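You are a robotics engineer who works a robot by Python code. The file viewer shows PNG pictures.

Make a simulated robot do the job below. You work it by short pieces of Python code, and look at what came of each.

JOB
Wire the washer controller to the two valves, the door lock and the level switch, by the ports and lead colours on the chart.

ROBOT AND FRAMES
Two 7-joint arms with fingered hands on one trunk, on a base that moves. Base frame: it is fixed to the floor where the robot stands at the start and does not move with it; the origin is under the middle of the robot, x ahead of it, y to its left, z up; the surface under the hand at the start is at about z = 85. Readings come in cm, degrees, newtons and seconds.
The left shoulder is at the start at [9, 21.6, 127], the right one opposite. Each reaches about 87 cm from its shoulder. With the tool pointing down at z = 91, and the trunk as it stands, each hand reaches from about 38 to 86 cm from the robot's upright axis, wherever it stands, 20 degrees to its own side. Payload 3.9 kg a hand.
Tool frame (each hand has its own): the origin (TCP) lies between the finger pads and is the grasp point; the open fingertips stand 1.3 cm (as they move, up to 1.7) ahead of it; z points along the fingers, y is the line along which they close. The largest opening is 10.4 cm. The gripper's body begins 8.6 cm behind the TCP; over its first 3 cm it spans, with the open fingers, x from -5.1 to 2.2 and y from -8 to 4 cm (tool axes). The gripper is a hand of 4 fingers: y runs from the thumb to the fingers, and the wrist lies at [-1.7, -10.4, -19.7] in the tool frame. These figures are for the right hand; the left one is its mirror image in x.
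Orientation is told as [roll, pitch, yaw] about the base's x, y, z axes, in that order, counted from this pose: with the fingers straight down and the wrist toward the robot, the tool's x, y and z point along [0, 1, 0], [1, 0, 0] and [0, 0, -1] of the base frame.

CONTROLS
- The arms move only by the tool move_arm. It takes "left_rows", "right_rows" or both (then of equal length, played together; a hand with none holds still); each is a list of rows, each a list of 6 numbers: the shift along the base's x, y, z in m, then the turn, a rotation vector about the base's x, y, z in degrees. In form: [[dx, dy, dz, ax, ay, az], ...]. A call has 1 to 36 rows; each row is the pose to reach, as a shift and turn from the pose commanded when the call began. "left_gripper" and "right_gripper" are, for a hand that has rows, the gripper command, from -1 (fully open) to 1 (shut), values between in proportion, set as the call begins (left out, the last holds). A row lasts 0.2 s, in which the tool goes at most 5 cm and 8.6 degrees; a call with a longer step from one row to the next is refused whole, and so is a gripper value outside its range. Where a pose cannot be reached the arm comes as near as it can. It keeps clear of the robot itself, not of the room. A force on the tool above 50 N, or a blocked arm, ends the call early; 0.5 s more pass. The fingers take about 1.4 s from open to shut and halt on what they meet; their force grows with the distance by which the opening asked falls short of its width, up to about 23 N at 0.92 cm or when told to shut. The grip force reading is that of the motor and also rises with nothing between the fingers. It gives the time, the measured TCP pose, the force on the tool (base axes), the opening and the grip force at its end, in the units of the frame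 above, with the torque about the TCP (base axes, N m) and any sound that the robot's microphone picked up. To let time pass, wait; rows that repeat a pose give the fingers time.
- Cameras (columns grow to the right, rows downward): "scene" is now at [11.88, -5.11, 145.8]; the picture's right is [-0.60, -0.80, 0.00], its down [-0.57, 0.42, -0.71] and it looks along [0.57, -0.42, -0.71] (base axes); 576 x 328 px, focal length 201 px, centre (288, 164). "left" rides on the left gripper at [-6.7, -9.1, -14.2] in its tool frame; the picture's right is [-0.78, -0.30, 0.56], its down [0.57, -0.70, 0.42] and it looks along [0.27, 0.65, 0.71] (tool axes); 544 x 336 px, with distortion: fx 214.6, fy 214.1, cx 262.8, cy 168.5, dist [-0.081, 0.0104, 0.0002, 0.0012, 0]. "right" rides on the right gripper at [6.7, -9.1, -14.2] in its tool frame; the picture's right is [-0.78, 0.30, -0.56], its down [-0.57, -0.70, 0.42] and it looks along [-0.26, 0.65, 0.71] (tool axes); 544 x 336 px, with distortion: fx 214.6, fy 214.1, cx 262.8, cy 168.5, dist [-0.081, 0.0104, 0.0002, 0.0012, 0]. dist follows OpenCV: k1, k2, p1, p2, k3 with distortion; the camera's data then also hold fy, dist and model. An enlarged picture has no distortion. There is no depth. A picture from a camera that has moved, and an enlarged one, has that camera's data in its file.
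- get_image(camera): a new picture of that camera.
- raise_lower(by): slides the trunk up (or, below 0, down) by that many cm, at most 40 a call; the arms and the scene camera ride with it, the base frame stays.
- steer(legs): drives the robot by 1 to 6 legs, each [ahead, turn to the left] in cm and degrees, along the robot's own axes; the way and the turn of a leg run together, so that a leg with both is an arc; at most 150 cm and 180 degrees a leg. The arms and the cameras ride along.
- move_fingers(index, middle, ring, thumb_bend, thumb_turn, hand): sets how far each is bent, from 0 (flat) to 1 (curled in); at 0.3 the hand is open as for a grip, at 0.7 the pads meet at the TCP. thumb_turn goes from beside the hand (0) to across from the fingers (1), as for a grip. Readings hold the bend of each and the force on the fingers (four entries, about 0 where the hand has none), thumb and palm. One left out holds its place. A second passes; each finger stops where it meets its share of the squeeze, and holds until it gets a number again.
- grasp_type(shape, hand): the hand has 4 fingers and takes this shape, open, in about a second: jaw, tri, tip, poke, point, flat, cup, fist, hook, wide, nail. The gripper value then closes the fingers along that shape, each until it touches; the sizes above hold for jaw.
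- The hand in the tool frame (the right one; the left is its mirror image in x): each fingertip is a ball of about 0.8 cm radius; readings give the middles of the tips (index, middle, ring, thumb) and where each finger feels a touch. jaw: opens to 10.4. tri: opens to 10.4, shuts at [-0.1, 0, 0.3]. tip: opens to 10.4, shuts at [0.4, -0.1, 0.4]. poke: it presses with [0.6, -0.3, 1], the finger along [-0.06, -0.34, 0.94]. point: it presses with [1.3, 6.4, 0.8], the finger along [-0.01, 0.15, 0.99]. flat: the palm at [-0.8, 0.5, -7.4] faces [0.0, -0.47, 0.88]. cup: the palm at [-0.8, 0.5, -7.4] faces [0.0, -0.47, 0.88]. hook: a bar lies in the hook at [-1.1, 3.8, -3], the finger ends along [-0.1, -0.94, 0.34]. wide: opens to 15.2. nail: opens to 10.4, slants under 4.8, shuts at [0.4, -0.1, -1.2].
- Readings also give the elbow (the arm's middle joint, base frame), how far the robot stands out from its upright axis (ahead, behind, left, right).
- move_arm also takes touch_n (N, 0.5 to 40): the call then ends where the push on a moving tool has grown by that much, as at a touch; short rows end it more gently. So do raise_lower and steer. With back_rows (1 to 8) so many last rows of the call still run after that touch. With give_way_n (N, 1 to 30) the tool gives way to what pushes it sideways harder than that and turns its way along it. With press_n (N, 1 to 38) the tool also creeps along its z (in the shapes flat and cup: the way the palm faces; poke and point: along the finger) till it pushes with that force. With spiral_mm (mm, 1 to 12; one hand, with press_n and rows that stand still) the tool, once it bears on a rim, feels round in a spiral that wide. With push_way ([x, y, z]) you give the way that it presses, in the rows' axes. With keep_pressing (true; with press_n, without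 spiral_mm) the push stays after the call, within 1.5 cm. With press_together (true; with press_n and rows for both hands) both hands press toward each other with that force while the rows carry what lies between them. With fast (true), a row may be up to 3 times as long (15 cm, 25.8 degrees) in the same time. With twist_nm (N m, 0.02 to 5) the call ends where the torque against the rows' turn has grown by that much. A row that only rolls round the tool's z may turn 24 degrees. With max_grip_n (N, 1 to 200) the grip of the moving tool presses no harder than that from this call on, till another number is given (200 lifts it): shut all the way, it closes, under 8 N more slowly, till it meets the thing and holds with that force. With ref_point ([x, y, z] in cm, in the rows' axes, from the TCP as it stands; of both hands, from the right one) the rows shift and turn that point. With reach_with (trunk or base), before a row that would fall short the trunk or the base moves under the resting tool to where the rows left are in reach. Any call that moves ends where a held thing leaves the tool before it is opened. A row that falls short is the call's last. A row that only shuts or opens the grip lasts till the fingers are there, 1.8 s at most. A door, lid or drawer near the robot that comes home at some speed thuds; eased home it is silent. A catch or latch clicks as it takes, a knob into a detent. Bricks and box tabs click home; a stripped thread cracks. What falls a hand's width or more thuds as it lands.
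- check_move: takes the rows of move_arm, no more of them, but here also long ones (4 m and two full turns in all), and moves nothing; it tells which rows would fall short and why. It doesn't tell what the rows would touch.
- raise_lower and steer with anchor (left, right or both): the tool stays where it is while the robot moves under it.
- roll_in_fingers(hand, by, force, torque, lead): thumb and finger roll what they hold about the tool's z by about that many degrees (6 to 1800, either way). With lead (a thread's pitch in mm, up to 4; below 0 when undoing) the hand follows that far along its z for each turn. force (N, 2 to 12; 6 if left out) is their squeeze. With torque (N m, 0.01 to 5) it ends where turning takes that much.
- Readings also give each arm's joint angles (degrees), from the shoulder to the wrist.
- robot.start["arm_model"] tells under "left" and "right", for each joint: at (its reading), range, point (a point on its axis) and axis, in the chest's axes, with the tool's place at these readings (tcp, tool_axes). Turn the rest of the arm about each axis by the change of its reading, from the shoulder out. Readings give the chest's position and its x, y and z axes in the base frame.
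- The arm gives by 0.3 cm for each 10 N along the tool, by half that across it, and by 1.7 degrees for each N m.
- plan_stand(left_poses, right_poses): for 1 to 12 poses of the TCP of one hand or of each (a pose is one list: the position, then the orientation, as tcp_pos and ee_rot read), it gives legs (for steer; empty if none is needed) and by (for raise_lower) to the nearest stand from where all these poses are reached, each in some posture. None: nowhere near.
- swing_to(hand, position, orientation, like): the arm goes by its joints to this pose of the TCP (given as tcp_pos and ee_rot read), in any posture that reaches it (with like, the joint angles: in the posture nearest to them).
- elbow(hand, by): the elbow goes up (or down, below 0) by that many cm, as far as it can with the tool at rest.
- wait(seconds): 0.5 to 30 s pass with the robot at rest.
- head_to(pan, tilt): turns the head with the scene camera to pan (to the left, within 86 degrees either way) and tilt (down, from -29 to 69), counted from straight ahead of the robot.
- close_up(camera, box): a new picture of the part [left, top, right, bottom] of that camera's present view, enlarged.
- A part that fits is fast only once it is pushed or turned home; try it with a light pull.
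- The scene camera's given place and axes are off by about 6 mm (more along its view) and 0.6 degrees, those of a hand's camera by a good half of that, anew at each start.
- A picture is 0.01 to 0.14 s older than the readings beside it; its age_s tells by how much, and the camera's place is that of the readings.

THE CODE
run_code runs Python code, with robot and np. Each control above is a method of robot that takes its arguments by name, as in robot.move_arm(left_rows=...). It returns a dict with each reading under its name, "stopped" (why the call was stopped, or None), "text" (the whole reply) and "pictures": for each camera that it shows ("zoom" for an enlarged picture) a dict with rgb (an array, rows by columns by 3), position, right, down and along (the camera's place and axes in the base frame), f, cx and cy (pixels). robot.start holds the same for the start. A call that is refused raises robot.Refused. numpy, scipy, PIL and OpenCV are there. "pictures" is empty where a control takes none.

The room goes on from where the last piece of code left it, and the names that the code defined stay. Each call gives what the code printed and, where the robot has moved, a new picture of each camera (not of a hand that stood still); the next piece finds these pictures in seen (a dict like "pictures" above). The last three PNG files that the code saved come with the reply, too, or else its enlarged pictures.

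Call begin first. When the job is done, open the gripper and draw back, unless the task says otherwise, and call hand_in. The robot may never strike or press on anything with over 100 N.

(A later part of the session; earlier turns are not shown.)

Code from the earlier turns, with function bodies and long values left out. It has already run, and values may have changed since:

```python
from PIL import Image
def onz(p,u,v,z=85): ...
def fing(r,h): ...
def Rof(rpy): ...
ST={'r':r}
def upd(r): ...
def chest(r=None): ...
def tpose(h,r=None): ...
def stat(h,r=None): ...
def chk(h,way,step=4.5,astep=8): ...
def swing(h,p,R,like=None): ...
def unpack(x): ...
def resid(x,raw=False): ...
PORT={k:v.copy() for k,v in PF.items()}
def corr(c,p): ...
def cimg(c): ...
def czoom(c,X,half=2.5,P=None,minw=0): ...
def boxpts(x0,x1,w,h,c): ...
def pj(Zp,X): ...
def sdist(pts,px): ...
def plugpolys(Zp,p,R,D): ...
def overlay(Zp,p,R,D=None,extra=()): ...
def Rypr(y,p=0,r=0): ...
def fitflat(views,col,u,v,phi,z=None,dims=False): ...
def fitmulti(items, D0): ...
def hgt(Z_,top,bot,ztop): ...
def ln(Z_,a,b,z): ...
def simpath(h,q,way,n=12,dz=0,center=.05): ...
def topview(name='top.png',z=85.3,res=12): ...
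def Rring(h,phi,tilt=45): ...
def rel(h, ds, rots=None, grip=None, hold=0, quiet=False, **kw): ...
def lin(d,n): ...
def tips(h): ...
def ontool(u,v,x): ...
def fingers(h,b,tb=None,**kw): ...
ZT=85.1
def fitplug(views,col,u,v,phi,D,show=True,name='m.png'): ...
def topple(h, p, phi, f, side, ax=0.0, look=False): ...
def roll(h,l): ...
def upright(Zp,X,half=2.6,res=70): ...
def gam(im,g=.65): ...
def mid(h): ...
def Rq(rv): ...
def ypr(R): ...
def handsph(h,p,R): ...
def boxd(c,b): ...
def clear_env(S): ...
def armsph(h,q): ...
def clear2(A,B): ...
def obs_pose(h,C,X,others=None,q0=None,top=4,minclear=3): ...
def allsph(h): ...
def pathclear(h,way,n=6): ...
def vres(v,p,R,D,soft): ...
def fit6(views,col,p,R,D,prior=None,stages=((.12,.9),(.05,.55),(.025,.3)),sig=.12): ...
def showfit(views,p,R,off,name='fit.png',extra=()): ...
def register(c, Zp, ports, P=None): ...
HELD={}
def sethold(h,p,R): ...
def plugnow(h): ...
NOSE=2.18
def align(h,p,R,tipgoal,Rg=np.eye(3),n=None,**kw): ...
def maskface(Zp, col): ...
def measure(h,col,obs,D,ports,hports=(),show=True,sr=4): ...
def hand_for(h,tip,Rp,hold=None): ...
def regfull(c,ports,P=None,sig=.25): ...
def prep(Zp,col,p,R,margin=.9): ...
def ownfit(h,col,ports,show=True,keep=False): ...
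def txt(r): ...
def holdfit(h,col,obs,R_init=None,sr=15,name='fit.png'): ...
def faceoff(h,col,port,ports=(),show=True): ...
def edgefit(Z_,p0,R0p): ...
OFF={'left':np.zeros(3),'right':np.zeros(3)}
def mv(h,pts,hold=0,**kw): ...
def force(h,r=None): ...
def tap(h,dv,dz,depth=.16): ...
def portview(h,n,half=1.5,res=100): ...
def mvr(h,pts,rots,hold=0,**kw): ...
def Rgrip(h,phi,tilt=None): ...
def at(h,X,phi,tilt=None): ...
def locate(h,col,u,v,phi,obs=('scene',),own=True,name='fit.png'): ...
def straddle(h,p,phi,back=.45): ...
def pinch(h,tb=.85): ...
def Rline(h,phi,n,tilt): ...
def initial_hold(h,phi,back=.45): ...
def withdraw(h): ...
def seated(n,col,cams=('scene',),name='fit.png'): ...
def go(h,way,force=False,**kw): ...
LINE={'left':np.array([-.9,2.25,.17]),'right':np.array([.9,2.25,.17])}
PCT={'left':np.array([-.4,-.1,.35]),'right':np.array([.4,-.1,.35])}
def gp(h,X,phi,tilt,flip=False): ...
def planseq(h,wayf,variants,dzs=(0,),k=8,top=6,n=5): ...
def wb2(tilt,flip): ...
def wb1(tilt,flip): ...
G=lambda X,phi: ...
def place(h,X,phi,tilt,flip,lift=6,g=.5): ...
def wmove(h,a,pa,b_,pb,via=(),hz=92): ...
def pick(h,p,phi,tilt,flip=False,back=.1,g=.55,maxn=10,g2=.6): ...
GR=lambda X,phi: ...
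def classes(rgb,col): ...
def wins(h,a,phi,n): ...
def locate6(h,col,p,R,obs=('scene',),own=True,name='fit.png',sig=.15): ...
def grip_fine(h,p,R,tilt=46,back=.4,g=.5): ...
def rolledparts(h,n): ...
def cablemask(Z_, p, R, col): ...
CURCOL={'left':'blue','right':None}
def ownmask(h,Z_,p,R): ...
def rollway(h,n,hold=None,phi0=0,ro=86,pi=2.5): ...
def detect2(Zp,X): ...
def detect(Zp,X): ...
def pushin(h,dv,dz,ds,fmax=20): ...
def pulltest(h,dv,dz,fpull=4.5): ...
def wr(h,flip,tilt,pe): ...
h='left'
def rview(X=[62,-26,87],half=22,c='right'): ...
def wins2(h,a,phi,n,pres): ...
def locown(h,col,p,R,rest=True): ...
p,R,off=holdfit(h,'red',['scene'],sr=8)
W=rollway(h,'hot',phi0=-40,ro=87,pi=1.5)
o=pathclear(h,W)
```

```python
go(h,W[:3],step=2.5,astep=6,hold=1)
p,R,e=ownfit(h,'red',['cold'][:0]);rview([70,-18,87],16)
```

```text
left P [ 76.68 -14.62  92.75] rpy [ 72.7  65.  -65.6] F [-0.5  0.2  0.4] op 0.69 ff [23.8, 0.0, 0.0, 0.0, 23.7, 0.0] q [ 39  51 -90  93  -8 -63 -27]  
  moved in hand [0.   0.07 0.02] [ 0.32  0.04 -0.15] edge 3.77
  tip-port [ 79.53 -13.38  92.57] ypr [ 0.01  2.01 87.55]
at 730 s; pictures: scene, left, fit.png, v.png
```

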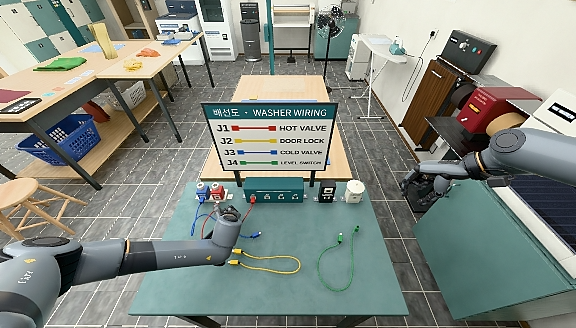

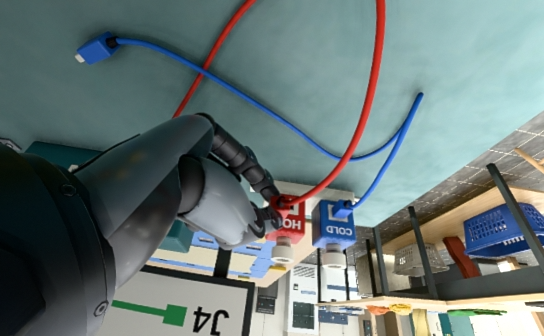

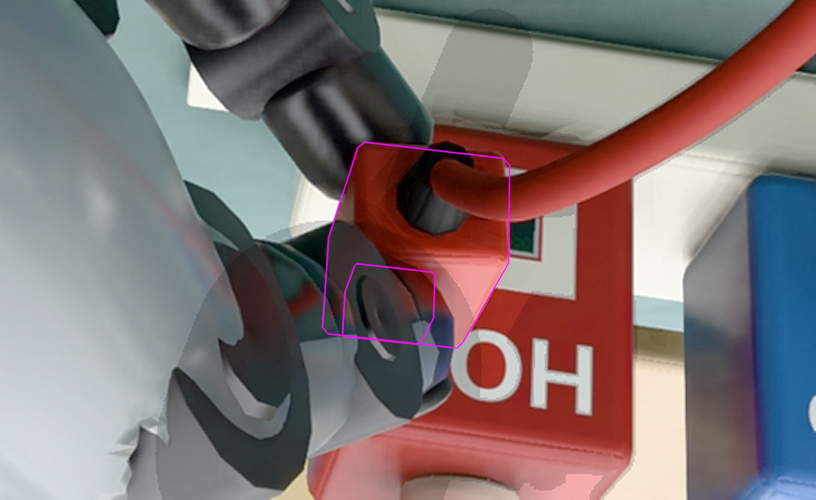

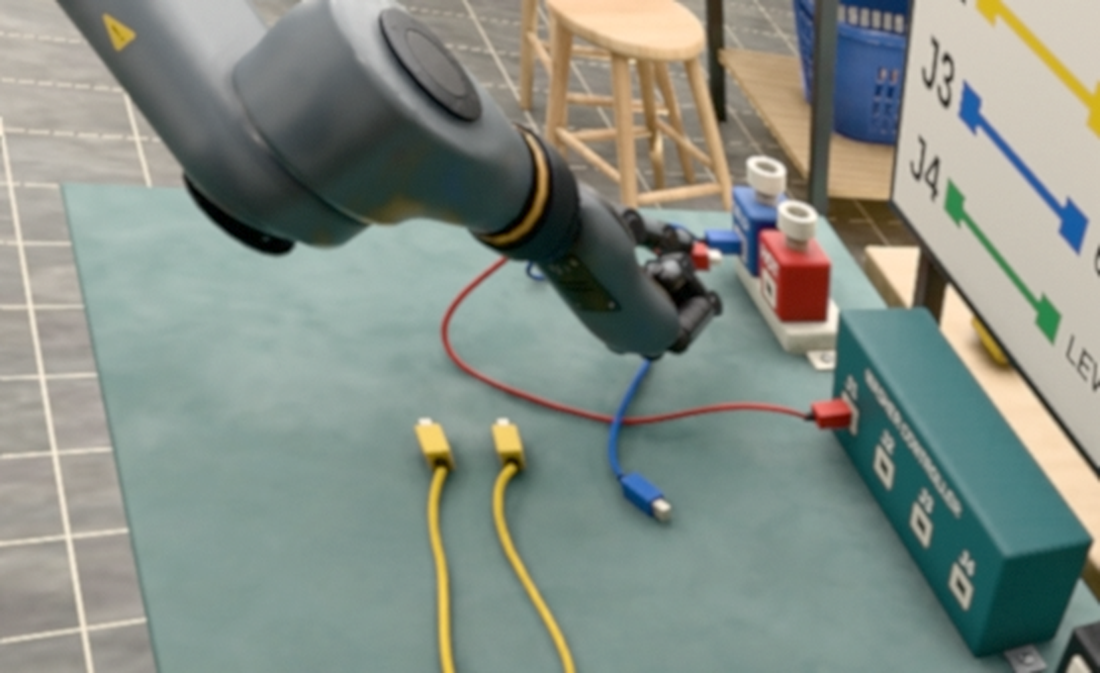

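```python
P=cimg('left')
print('blue',[onz(P,u,v,85.3)[:2].round(1).tolist() for u,v in [(160,52),(205,73),(240,95),(290,125),(330,155),(360,158)]])
print('red',[onz(P,u,v,85.3)[:2].round(1).tolist() for u,v in [(245,5),(215,50),(200,78),(178,112)]])
CURCOL['left']=None
Rg=Rypr(0,1.5,87.5)
go(h,[hand_for(h,PORT['hot']+[-1.3,-2.4,1.2],Rg)],step=1.5,astep=3,hold=1)
p,R=plugnow(h);tip=p+R[:,0]*NOSE;d=PORT['hot']+[-.8,-2.2,0.1]-tip;print(d)
r=rel(h,lin(d,8),touch_n=2,hold=2)
p,R,e=ownfit(h,'red',['hot'])
```

```text
blue [[68.9, -24.5], [70.2, -21.1], [71.8, -18.2], [74.3, -13.3], [77.6, -8.2], [77.3, -4.9]]
red [[65.0, -18.1], [68.1, -20.1], [70.7, -21.5], [74.8, -24.3]]
left P [ 79.56 -14.92  90.62] rpy [ 73.9  64.6 -64.6] F [-1.4 -1.   0.5] op 0.69 ff [23.8, 0.0, 0.0, 0.1, 23.7, 0.0] q [ 40  46 -90  83  -8 -59 -27]  
[ 0.62  0.17 -1.2 ]
left P [ 80.13 -14.84  89.31] rpy [ 73.8  64.6 -64.8] F [ 0.4 -0.4  0.1] op 0.69 ff [23.7, 0.0, 0.0, 0.0, 23.7, 0.0] q [ 40  44 -91  79  -8 -57 -25]  
  reg left [ 0.08 -0.17  0.12] [('hot', [0.1, -0.2, 0.14])]
  moved in hand [-0.05  0.21 -0.05] [-1.52 -0.19  0.68] edge 3.09
  tip-port [-0.81 -2.21  0.06] ypr [ 0.6   1.2  85.55]
at 733 s; pictures: scene, left, fit.png
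```

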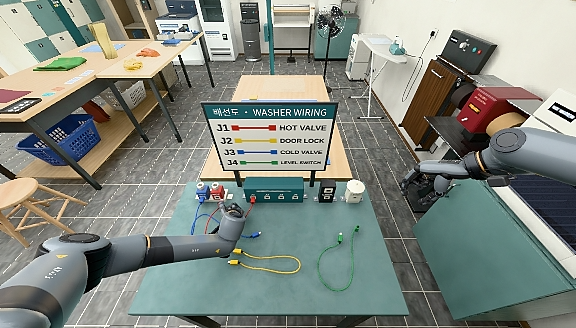

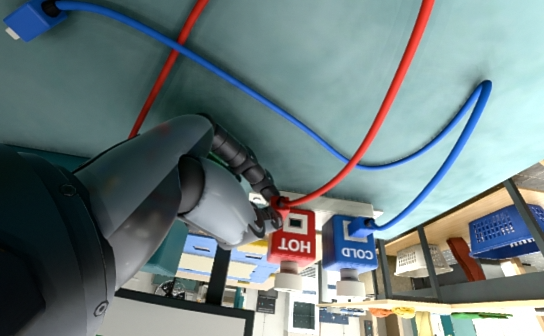

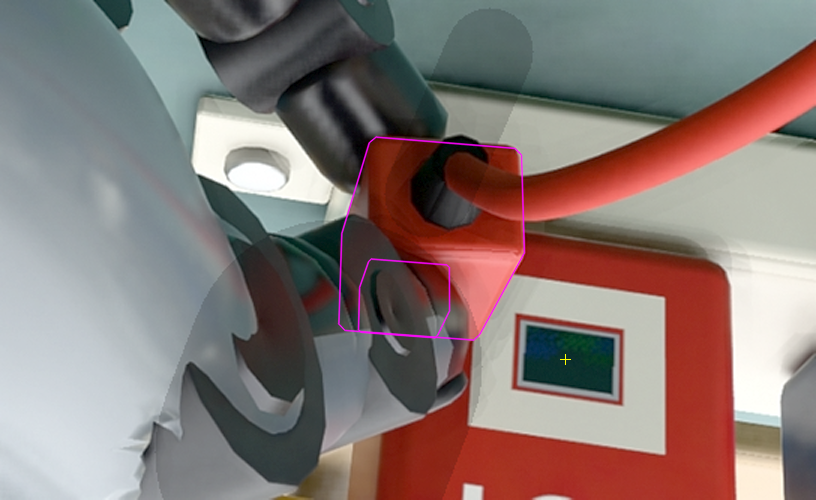

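```python
sethold(h,p-np.array([.08,-.17,.12]),R)
p,R=plugnow(h);tip=p+R[:,0]*NOSE
r=rel(h,lin([.2,.45,0],3),lin([2.0,0,-.5],3),ref_point=tip-tpose(h)[0],hold=1,quiet=True)
r=rel(h,lin([1.2,0,0],22),touch_n=2)
print(force(h))
e=faceoff(h,'red','hot')
```

```text
left P [ 81.18 -14.31  89.22] rpy [ 75.9  66.5 -63.2] F [-1.4  1.1  0.9] op 0.68 ff [22.5, 0.0, 0.1, 0.0, 22.6, 0.0] q [ 41  42 -92  76  -7 -57 -27] STOP stopped in row 16 (left hand): the force on the tool changed by as much as was asked; the commanded pose now lies on the row's line, as far along as the tool got
[-1.35  1.06  0.9 ]
   detect2 [ 0.    0.03 -0.2 ] 0.88 full [ 0.    0.05 -0.18] 0.82
  reg left [ 0.06 -0.01  0.15] [('hot', [0.07, -0.02, 0.17])]
  moved in hand [ 0.06 -0.29  0.03] [-0.33 -0.05  0.15] edge 3.27
  tip-port [ 0.29 -1.83  0.07] ypr [ 0.47  1.18 87.3 ]
  on the face [ 0.   -1.86  0.18]
at 738 s; pictures: scene, left, fit.png
```

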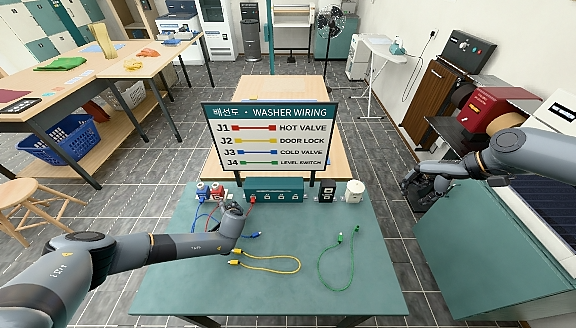

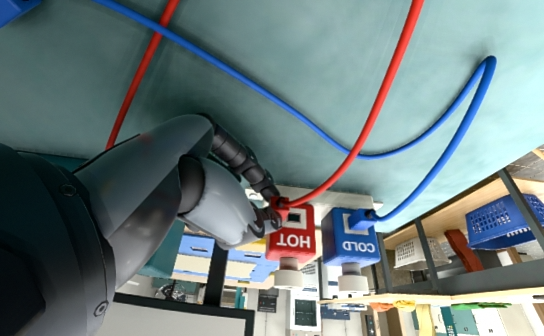

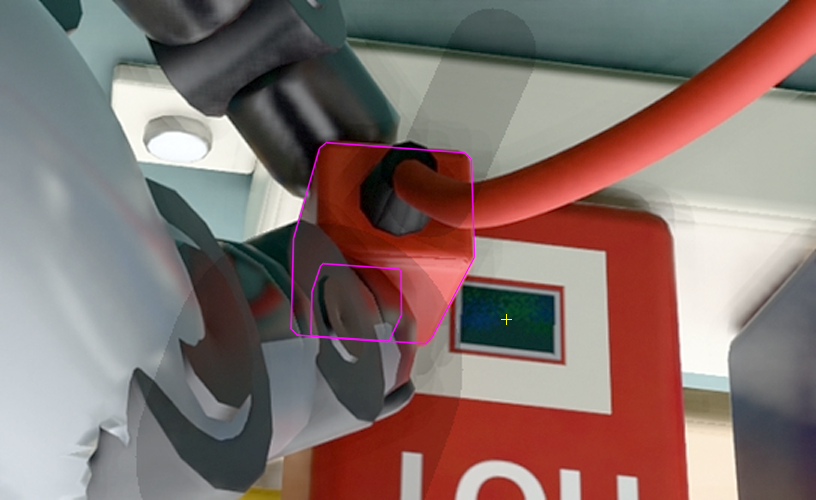

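```python
def centre(h,e):
    OFF[h]=np.array([0,e[1],e[2]]);v,z=e[1],e[2]
    mv(h,[[-.2,v,z],[-.35,v,z],[-.35,v*.66,z*.5],[-.35,v*.33,0],[-.35,0,0]],hold=4);print('free',force(h))
centre(h,e)
print(tap(h,0,0,.25))
r=pushin(h,0,0,[.4,.55,.7],fmax=10)
p,R,e=ownfit(h,'red',[])
```

```text
free [ 0.09 -0.4   0.16]
[-2.52 -0.57  0.21]
d 0.40 [-3.9 -0.5  0.6] op 0.68 ff [22.7, 0.1, 0.0, 0.0, 23.2, 0.0] None
d 0.55 [-5.4 -1.1  0.7] op 0.68 ff [22.9, 0.0, 0.0, 0.1, 23.5, 0.1] None
d 0.70 [-6.2 -1.6  0.9] op 0.68 ff [23.1, 0.1, 0.0, 0.1, 23.8, 0.1] None
  moved in hand [ 0.   -0.28 -0.09] [-3.   -0.49  1.34] edge 2.61
  tip-port [ 84.16 -11.32  88.82] ypr [ 1.7   0.84 84.61]
at 744 s; pictures: scene, left, fit.png
```

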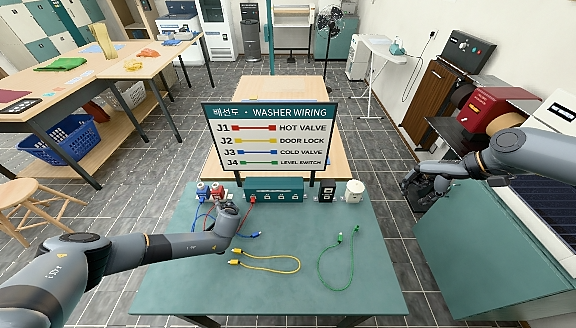

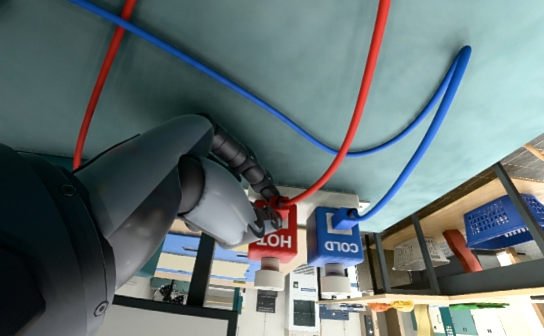

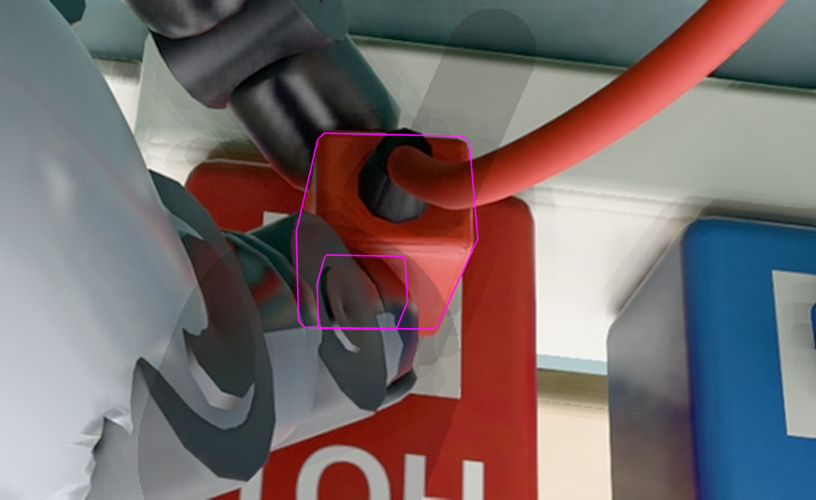

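```python
r=pushin(h,0,0,[.9,1.1,1.3,1.5,1.7,1.85,2.0],fmax=18)
if r.get('heard'): ok=pulltest(h,0,0)
p,R,e=ownfit(h,'red',[])
```

```text
d 0.90 [-7.6 -1.3  1.2] op 0.68 ff [23.1, 0.0, 0.0, 0.1, 24.4, 0.1] None
d 1.10 [-9.6 -2.   0.9] op 0.68 ff [23.5, 0.0, 0.0, 0.1, 24.7, 0.1] None
d 1.30 [-11.7  -2.    1.3] op 0.69 ff [24.2, 0.0, 0.0, 0.0, 25.3, 0.0] None
d 1.50 [-13.3  -2.1   1.6] op 0.69 ff [24.4, 0.1, 0.1, 0.1, 26.1, 0.1] None
d 1.70 [-12.6  -1.4   1.4] op 0.71 ff [24.7, 0.0, 0.0, 0.1, 25.5, 0.0] snap
d 1.45 [-9.2 -0.9  0.8] None
d 1.20 [-4.6 -0.4  0.6] None
d 0.95 [-1.4 -0.5  0.2] None
d 0.83 [-1.2 -1.5 -0.3] None
d 0.71 [ 0.9 -0.5  0.2] None
d 0.59 [ 3.5 -0.1  0.3] None
d 0.47 [ 5.2  0.1 -0.2] None
HOLDS; rest at 0.77 [ 0.7   0.67 -0.41]
  moved in hand [ 0.15 -0.38  0.2 ] [ 1.42  0.23 -0.64] edge 3.16
  tip-port [ 84.82 -11.35  89.01] ypr [-0.61  1.15 89.21]
at 754 s; pictures: scene, left, fit.png
```

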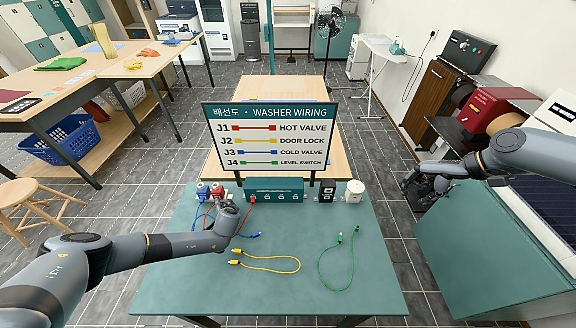

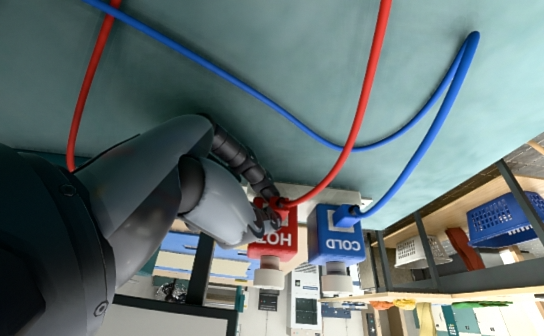

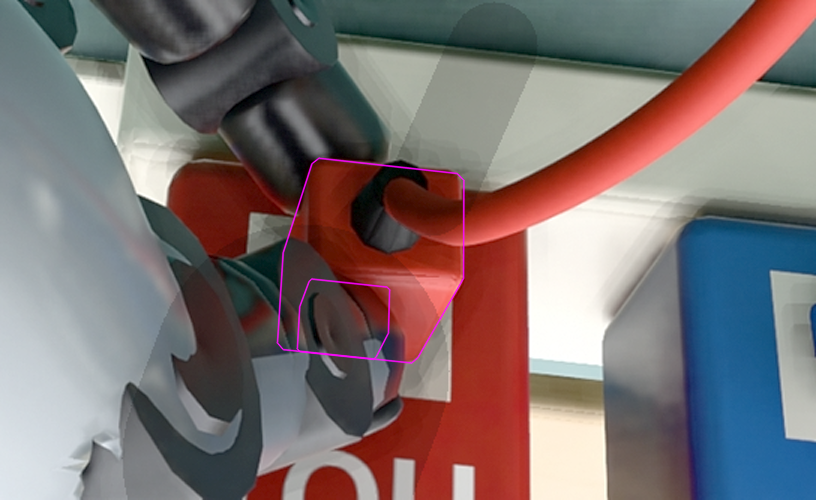

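```python
def release(h):
    r=rel(h,[[0,0,0]]*6,grip=.68,quiet=True);withdraw(h)
release(h)
seated('hot','red',('left',))
rel(h,lin([-5,0,7],4),quiet=True)
W=[(np.array([70,4,105.]),Rof([40,0,-90]))];pathclear(h,W);go(h,W,step=3.5,astep=7,hold=1)
topview()
```

```text
left P [ 80.62 -15.52  89.12] rpy [ 76.8  66.4 -62.8] F [ 0.5 -0.7 -0.1] op 1.77 ff [0.0, 0.1, 0.0, 0.1, 0.0, 0.0] q [ 40  41 -91  76  -8 -58 -27]  
left P [ 76.71 -16.    95.26] rpy [ 76.7  66.4 -62.7] F [ 0.1 -0.4 -0.8] op 1.77 ff [0.0, 0.1, 0.1, 0.0, 0.0, 0.0] q [ 40  52 -90  97  -7 -68 -30]  
err 0.0 margin 19 hand-env 11.9 arm-env 26.6 other 48.9 q_end [ 43. 100. -94.  92.  13.  42.  -2.]
left P [ 70.12   4.14 105.21] rpy [ 40.    0.2 -89.9] F [ 0.2 -0.1  0.2] op 1.77 ff [0.1, 0.0, 0.0, 0.0, 0.0, 0.0] q [  59  100 -112   93   17   42   -6]
at 764 s; pictures: scene, left, fit.png, top.png
```

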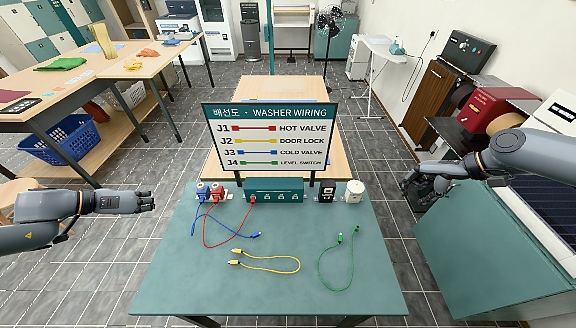

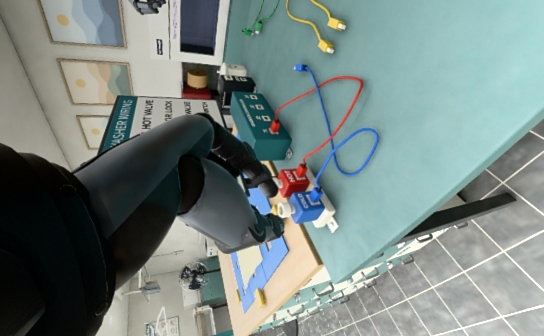

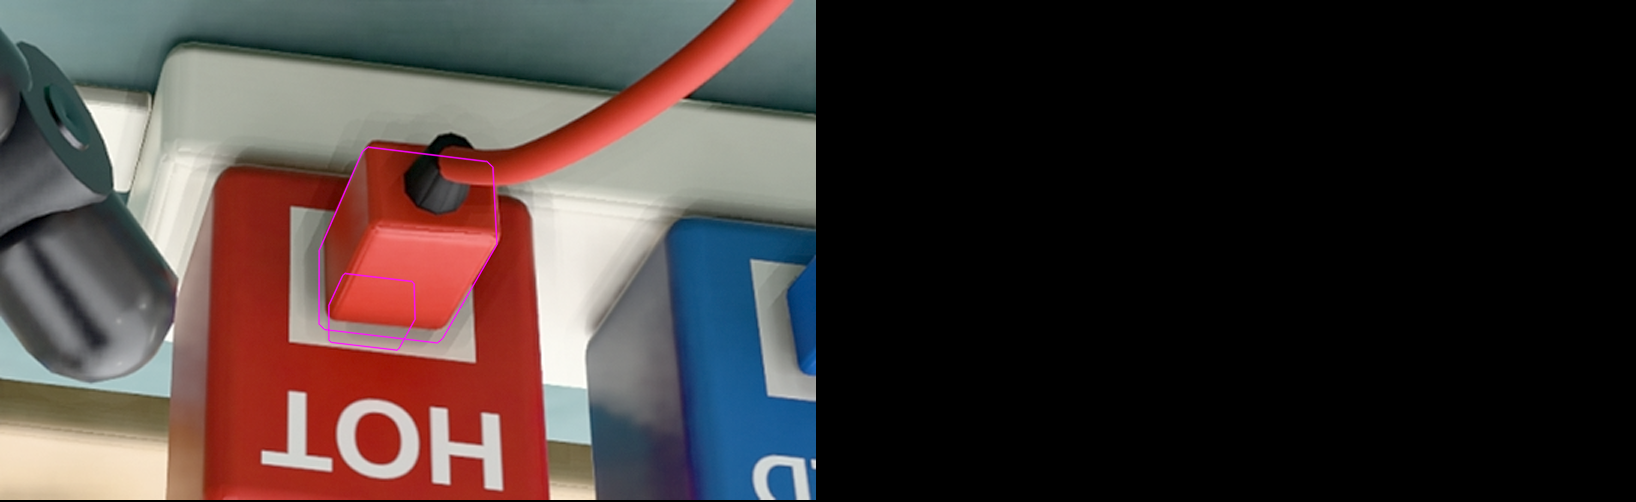

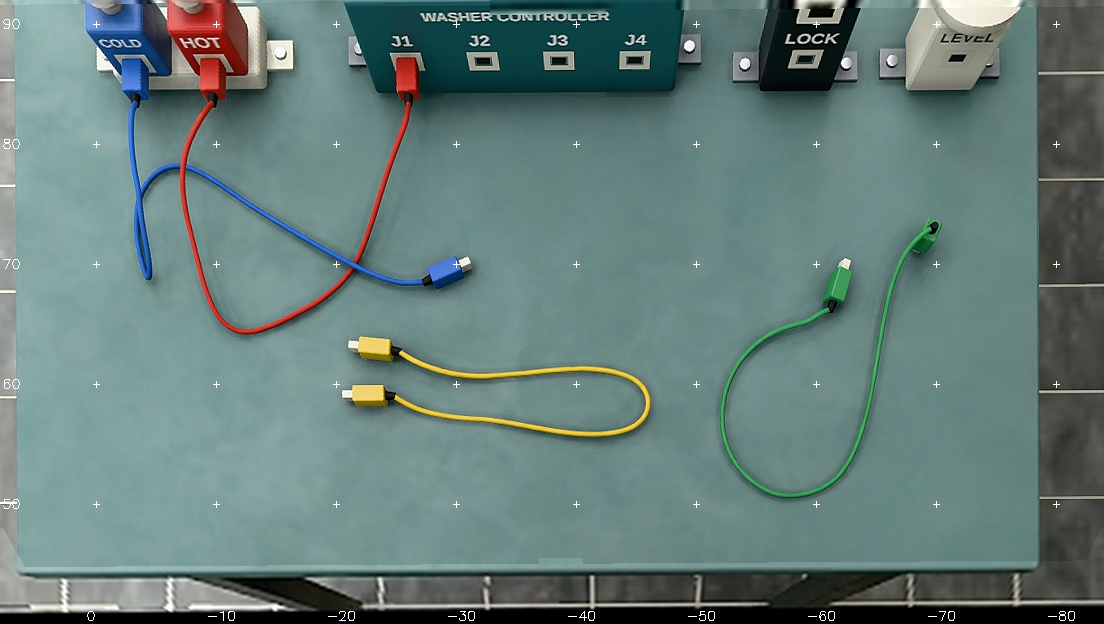

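```python
y1,ph1=locate('right','yellow',62.4,-23.3,84,own=False)
print('right->lock');o=planseq('right',wins2('right',[62.4,-23.3],84,'lock',([66,-38,95],80,15)),[(46,)],dzs=(8,0,-7,-14),top=8)
print('left->J2 direct');o=planseq('left',wins2('left',[58.5,-23],84,'J2',([66,-22,95],-30,-20)),[(46,)],dzs=(8,0,-7,-14),top=8)
print('left->J2 direct no pres');o=planseq('left',wins2('left',[58.5,-23],84,'J2',([66,-28,95],40,0)),[(46,)],dzs=(8,0,-7,-14),top=8)
```

```text
plug [ 62.64 -23.58  85.9 ] 84.1 cost 33
right->lock
17 (46,) -14 [  43   14  -45   86  104  -76 -114] [ 33  28 -60  90  -5 -79 -58]
13 (46,) -7 [ 56  17 -83  57 -34  63  26] [  68   33 -112   85   20  -66  -17]
left->J2 direct
17 (46,) 0 [ -20   14  -39  119  112   81 -143] [ 28   0 -52  48 -29 -58 -52]
3 (46,) -14 [-23   6 -45 120 -77 -82  32] [  75   28  -91   78 -147   74  139]
left->J2 direct no pres
33 (46,) 0 [-19  12 -45  98 -75 -79  56] [ 42  11 -82  54  -3 -64 -37]
26 (46,) -7 [-22  10 -44 110 -76 -81  45] [ 43  19 -77  72  -1 -74 -42]
14 (46,) -14 [-23   5 -45 120 -77 -82  32] [ 45  23 -72  84   2 -83 -48]
at 764 s; pictures: fit.png
```

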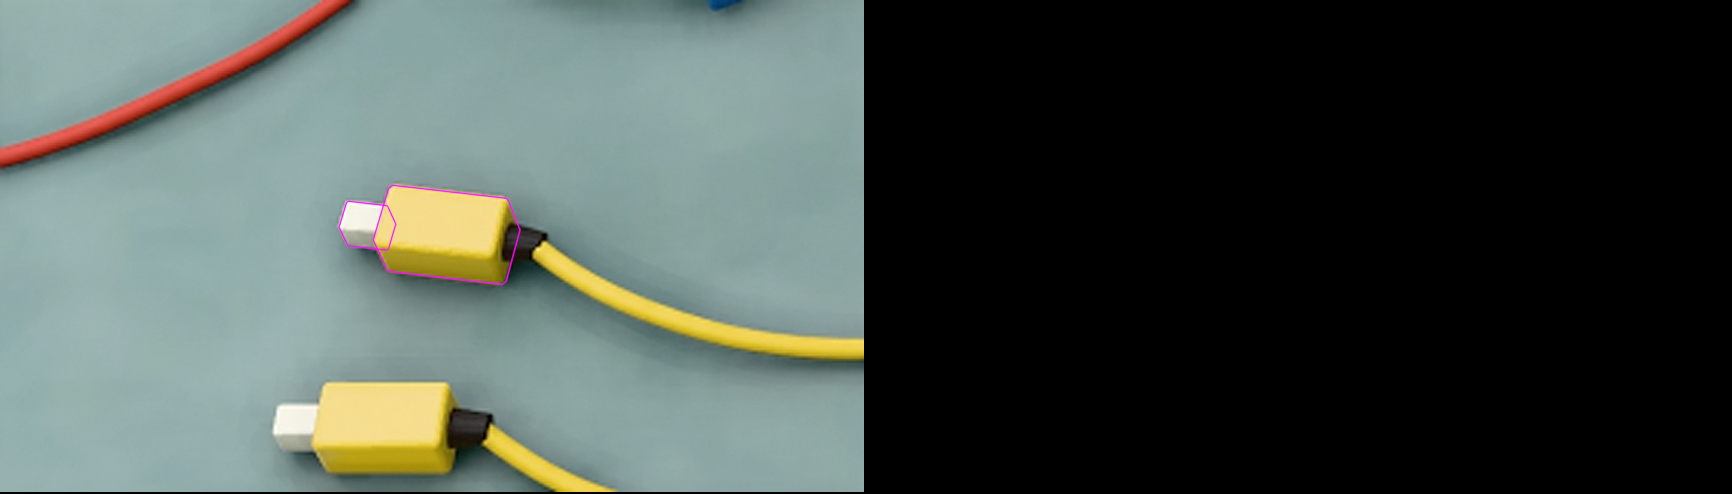

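```python
rel('left',lin([0,0,14],5),quiet=True)
r=upd(robot.raise_lower(by=-14));stat('left');stat('right');print(chest()[0])
y1,ph1=locate('right','yellow',62.6,-23.5,84,own=False)
h='right'
pp,RR=gp(h,[y1[0],y1[1],99],ph1,46)
swing(h,pp,RR,like=[43,14,-45,86,104,-76,-114]);fing(ST['r'],h)
```

```text
left P [ 70.16   4.06 105.04] rpy [ 40.1   0.4 -89.9] F [ 0.2 -0.3  0. ] op 1.77 ff [0.1, 0.0, 0.1, 0.0, 0.0, 0.0] q [  64  115 -100   98   -4   49   21]  
right P [ 66.19 -76.37 101.1 ] rpy [15.5  2.  38.1] F [-0.3  0.5 -0.1] op 2.62 ff [0.1, 0.0, 0.1, 0.0, 0.0, 0.0] q [ 14 107 -26 115 132 -45 -27]  
[  7.14 -45.75 124.88]
plug [ 62.58 -23.53  85.9 ] 84.1 cost 29
right P [ 62.68 -23.42  99.49] rpy [-43.3 -18.2 161.3] F [ 0.6  0.1 -0.8] op 2.62 ff [0.0, 0.1, 0.1, 0.0, 0.1, 0.1] q [  48   18  -45   91  109  -74 -108]  
  bend [0.6, 0.93, 0.95, 0.59, 1.0] tips [[0.88, 2.0, 0.35], [-1.12, -0.3, -4.58], [-3.06, -0.77, -5.39], [0.04, -2.21, 0.23]] ff [0.0, 0.1, 0.1, 0.0, 0.1, 0.1]
at 771 s; pictures: scene, right, fit.png
```

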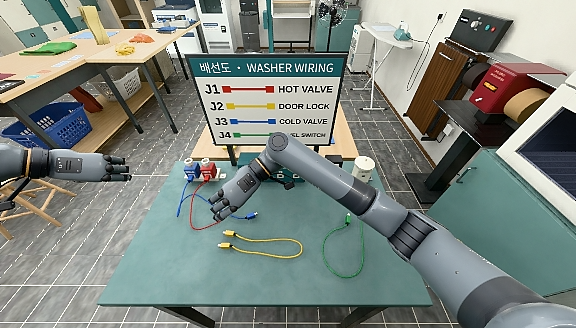

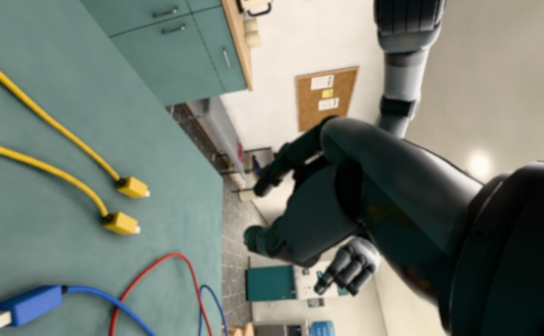

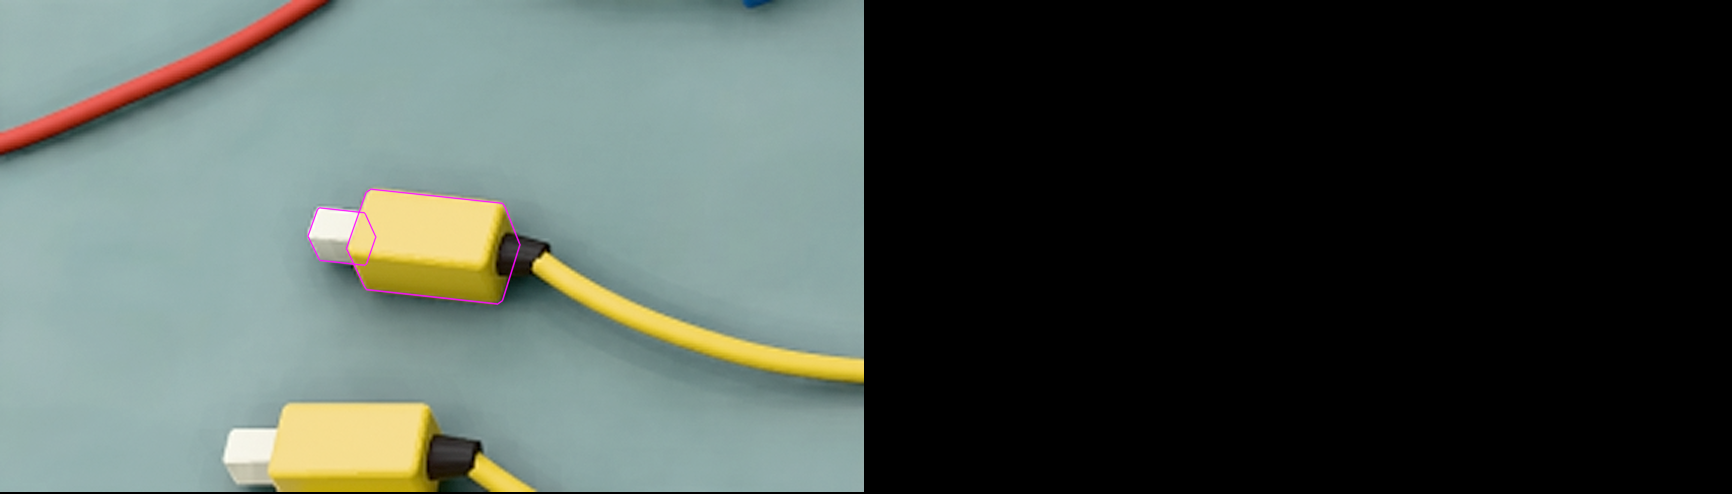

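```python
pp,RR=gp(h,[y1[0],y1[1],86.1],ph1,46)
S=handsph(h,pp,RR);b1=np.array([69.2,-29.3,85.9])
print([(c.round(1).tolist(),round(np.linalg.norm(c-b1)-r_-1.2,1),round(c[2]-r_-ZT,1)) for c,r_ in S])
go(h,[gp(h,[y1[0],y1[1],91],ph1,46)],hold=1)
p,R=locown(h,'yellow',y1,Rypr(ph1))
```

```text
[([60.5, -23.4, 86.7], np.float64(8.1), np.float64(0.4)), ([64.1, -24.6, 85.5], np.float64(4.5), np.float64(-0.8)), ([58.6, -25.4, 89.6], np.float64(9.4), np.float64(3.2)), ([61.3, -24.4, 90.1], np.float64(7.7), np.float64(3.7)), ([62.7, -23.4, 91.5], np.float64(7.9), np.float64(5.1)), ([59.3, -29.1, 92.7], np.float64(9.4), np.float64(6.2)), ([61.6, -26.6, 95.4], np.float64(9.9), np.float64(8.9)), ([64.0, -30.4, 93.9], np.float64(4.4), np.float64(4.8)), ([65.8, -29.0, 88.2], np.float64(1.1), np.float64(1.3)), ([67.6, -32.5, 90.3], np.float64(2.3), np.float64(3.0)), ([67.7, -34.3, 95.6], np.float64(5.5), np.float64(6.2)), ([72.7, -39.8, 98.1], np.float64(10.3), np.float64(8.0)), ([67.9, -40.7, 89.3], np.float64(8.2), np.float64(1.6)), ([69.9, -43.6, 91.8], np.float64(12.1), np.float64(4.5))]
right P [ 62.59 -23.32  91.52] rpy [-43.2 -18.4 161. ] F [ 0.   0.2 -0.3] op 2.62 ff [0.1, 0.0, 0.0, 0.0, 0.0, 0.0] q [  43   14  -48   82  107  -74 -118]  
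plug [ 62.86 -24.32  85.98] ypr [84.75  2.4  -1.48] cost 53
at 772 s; pictures: scene, right, fit.png
```

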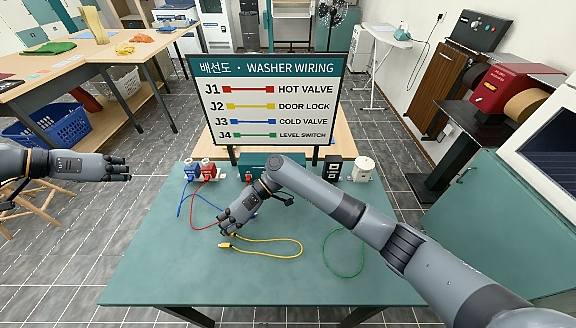

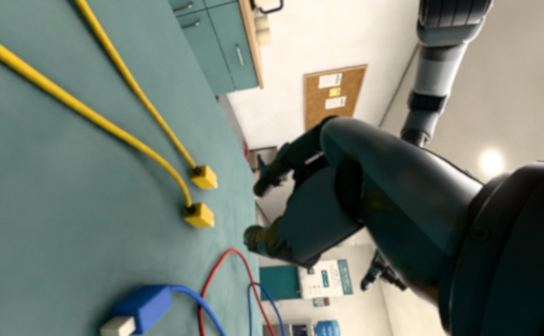

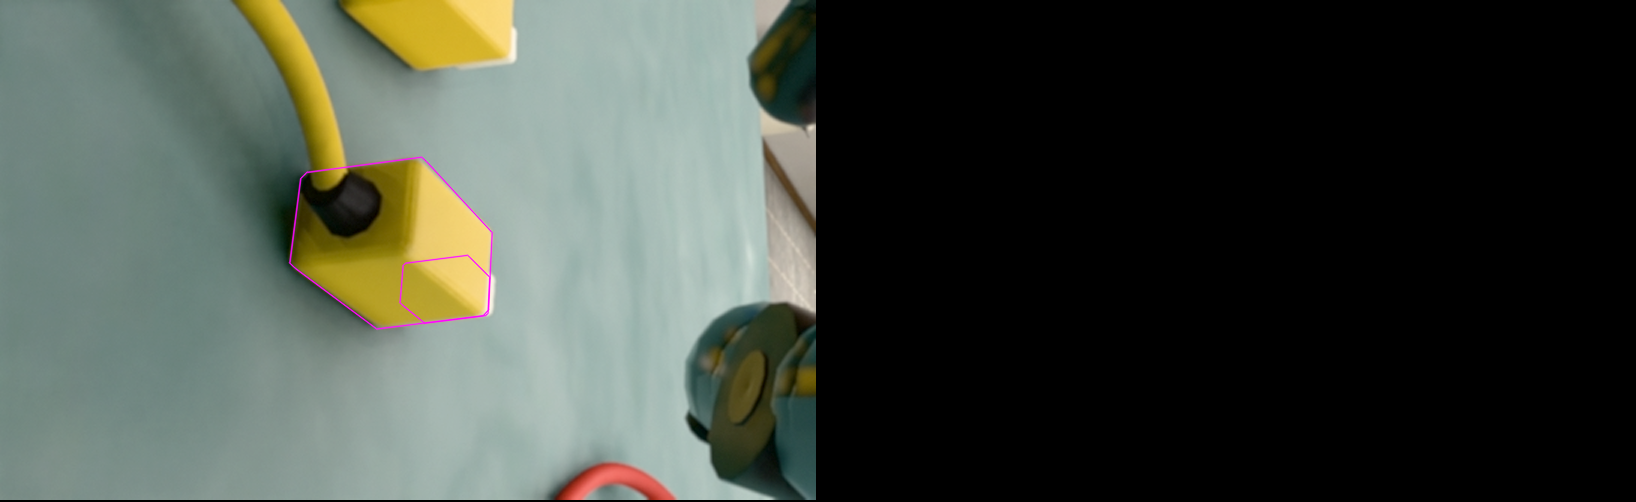

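```python
def grip_fine(h,p,R,tilt=46,back=.3,g=.5,g2=.67):
    Rh=R@Rline(h,0,LINE[h],tilt);X=p-R[:,0]*back
    rel(h,[[0,0,0]]*3,grip=g,quiet=True)
    Xh=X+[0,0,2.8];go(h,[(Xh-Rh@PCT[h],Rh)],step=2,astep=5,hold=1,quiet=True)
    d=Xh-mid(h);print('err',d)
    r=rel(h,lin([d[0]*.6,d[1]*.6,-2.0+d[2]*.5],7),hold=1,touch_n=3,quiet=True)
    if r['stopped'] and tips(h)[[0,3],2].min()>86.4: raise RuntimeError('touched early')
    r=rel(h,[[0,0,0]]*4,grip=g2,quiet=True);print('narrowed',r[h+'_opening'],r[h+'_finger forces'],tips(h)[[0,3],2])
    r=rel(h,lin([0,0,-1.1],16),touch_n=1.8,quiet=True)
    z=tips(h)[[0,3],2]
    if z.min()>86.15 and max(r[h+'_finger forces'])<.5:
        r=rel(h,lin([0,0,-.5],10),touch_n=2,quiet=True);z=tips(h)[[0,3],2]
    up=max(0,X[2]-86.1)
    if up>0: rel(h,[[0,0,up]],hold=1,quiet=True)
    print('tips z',z,'up',up,'mid',mid(h),'want',X)
    r=rel(h,[[0,0,0]]*8,grip=1,max_grip_n=200);fing(r,h)
    t=tips(h);n=t[3]-t[0];n/=np.linalg.norm(n)
    if h=='right': n=-n
    if n@R[:,1]<0: print('flipped?')
    n=n+R[:,1];n/=np.linalg.norm(n)
    a=R[:,0]-n*(R[:,0]@n);a/=np.linalg.norm(a);Rp=np.column_stack([a,n,np.cross(a,n)]);m=mid(h);sethold(h,p-n*((p-m)@n),Rp)
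    print('pinch in plug',Rp.T@(m-p))
    return r
r=grip_fine(h,np.array([62.6,-23.55,85.9]),Rypr(84.2))
r=rel(h,lin([0,-.5,6],4),hold=1)
CURCOL['right']='yellow'
p,R,e=ownfit(h,'yellow',[])
```

```text
err [-0.09  0.33 -0.12]
narrowed 1.52 [0.0, 0.1, 0.0, 0.0, 0.0, 0.0] [86.77 86.38]
right P [ 62.6  -23.82  86.73] rpy [-42.7 -18.  161.7] F [-0.2 -0.4  1.2] op 1.82 ff [0.1, 0.0, 0.0, 0.0, 0.6, 0.0] q [  42   11  -49   74  106  -75 -125] STOP stopped in row 9 (right hand): the force on the tool changed by as much as was asked; the commanded pose now lies on the row's line, as far along as the tool got
tips z [86.4  86.03] up 0 mid [ 62.51 -23.88  86.22] want [ 62.57 -23.85  85.9 ]
right P [ 62.59 -23.82  86.73] rpy [-42.7 -18.  161.7] F [ 0.1 -0.1  0.4] op 0.52 ff [23.7, 0.1, 0.1, 0.0, 23.5, 0.0] q [  42   11  -49   74  106  -75 -125]  
  bend [0.69, 1.0, 1.0, 0.67, 1.0] tips [[0.7, 0.86, 0.41], [-1.15, -0.32, -5.69], [-3.02, -0.65, -6.4], [-0.39, -1.09, 0.23]] ff [23.7, 0.1, 0.1, 0.0, 23.5, 0.0]
pinch in plug [-0.17 -0.06  0.47]
right P [ 62.54 -24.36  92.68] rpy [-42.7 -18.  161.7] F [-0.1 -0.1 -0.9] op 0.48 ff [24.1, 0.0, 0.0, 0.1, 24.0, 0.0] q [  43   15  -46   84  106  -76 -116]  
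  moved in hand [0.03 0.03 0.1 ] [ 0.51 -1.67  0.33] edge 3.80
  tip-port [ 62.75 -21.89  91.97] ypr [87.14 -0.46 -4.54]
at 782 s; pictures: scene, right, fit.png
```

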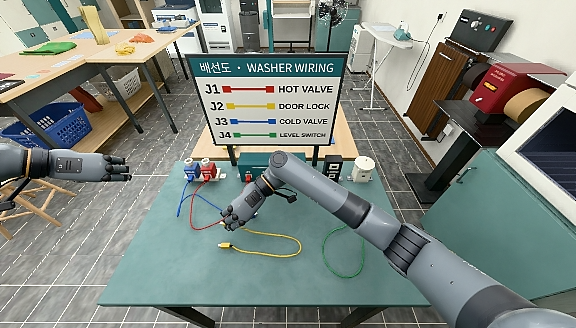

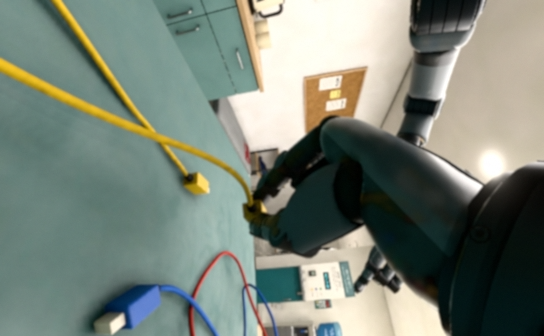

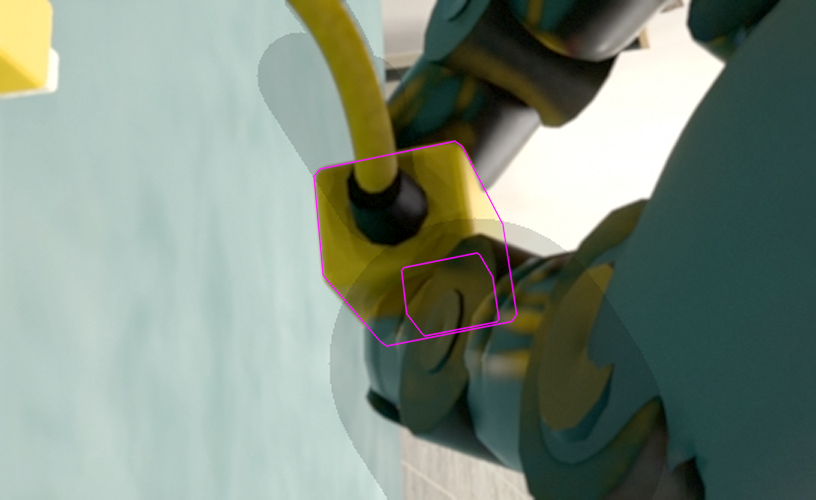

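```python
sethold(h,p,R)
W=[hand_for(h,[66,-38,95],Rypr(62,0,18))];pathclear(h,W);go(h,W,step=2.5,astep=6,hold=1)
p,R,off=holdfit(h,'yellow',['scene'],sr=8)
```

```text
err 0.0 margin 40 hand-env 5.6 arm-env 8.1 other 26.1 q_end [  20.   31.  -24.  101.  116.  -75. -100.]
right P [ 65.1  -40.08  95.77] rpy [-34.6 -39.4 132.2] F [-0.2  0.3  0.8] op 0.49 ff [24.9, 0.1, 0.0, 0.1, 25.0, 0.0] q [  22   36  -29  101  121  -70 -102]  
plug [ 65.   -39.79  94.9 ] ypr [60.95  1.39 20.96] cost 292 off [[-0.01, -0.21, -0.07], [0.07, 0.17, 0.04]] pinch in plug frame [-0.04  1.35  0.37] [-0.06 -0.91  0.33]
at 784 s; pictures: scene, right, fit.png
```

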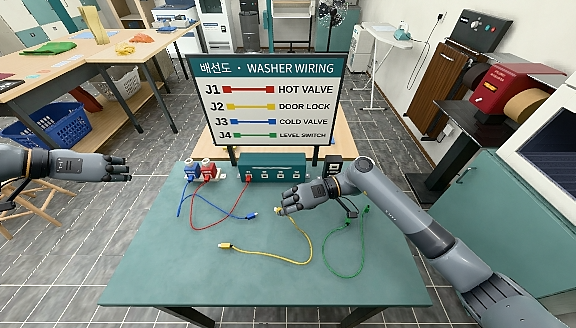

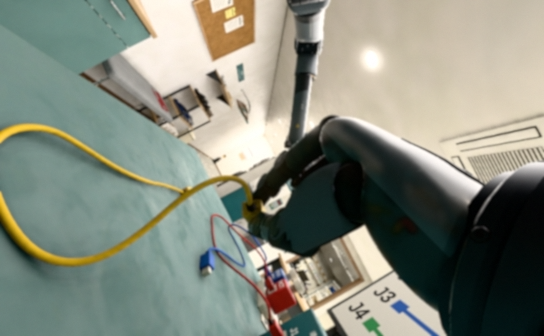

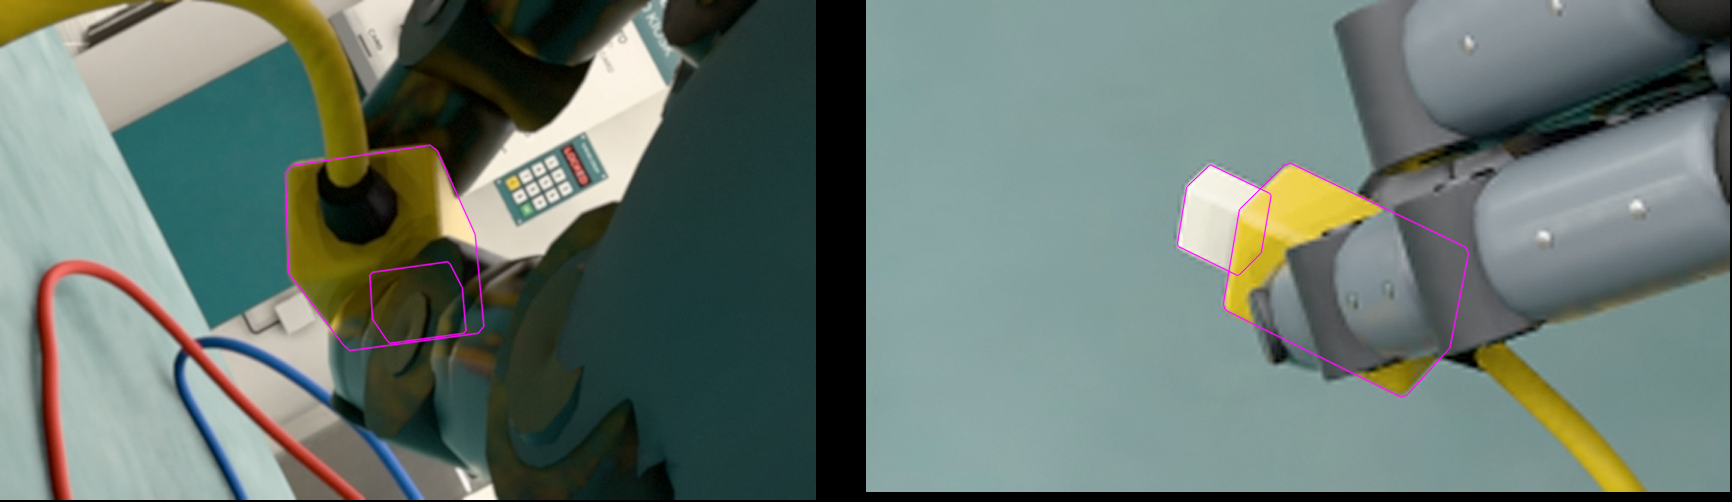

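```python
print(HELD[h]);rolledparts(h,'lock')
W=rollway(h,'lock',phi0=55,ro=87,pi=1.5)
o=pathclear(h,W);print(o[:,1].round());chk(h,W)
Z_=czoom('scene',PORT['lock']+[0,0,2],8);Image.fromarray(gam(Z_['rgb'])).resize((1100,int(1100*Z_['rgb'].shape[0]/Z_['rgb'].shape[1]))).save('v.png')
```

```text
(array([ 0.48, -0.49,  0.65]), array([[-0.65,  0.4 , -0.64],
       [ 0.23,  0.91,  0.34],
       [ 0.72,  0.07, -0.69]]))
  idxPIP [-3.72  3.53 -3.25]  idxMCP [-7.37  7.08 -2.98]  ringPIP [-1.27  5.75  0.17]  ringMCP [-4.47  9.67 -0.89]  cam [-18.07   3.35   6.4 ]
err 0.0 margin 16 hand-env 0.3 arm-env 11.1 other 38.4 q_end [ 33.  27. -62.  93.  -9. -85. -54.]
[35. 29. 23. 19. 17. 16. 16. 17. 18. 20. 23. 26. 28. 31. 30. 28. 26. 24.
 25. 26. 27. 28. 29. 30.]
every row is in reach
right fingertips at the last pose, as now bent (base frame): [[61.3, -76.6, 89.1], [59.4, -70.9, 91.6], [60.6, -69.6, 92.7], [61.3, -76.9, 91.3]]
at 785 s; pictures: scene, v.png
```

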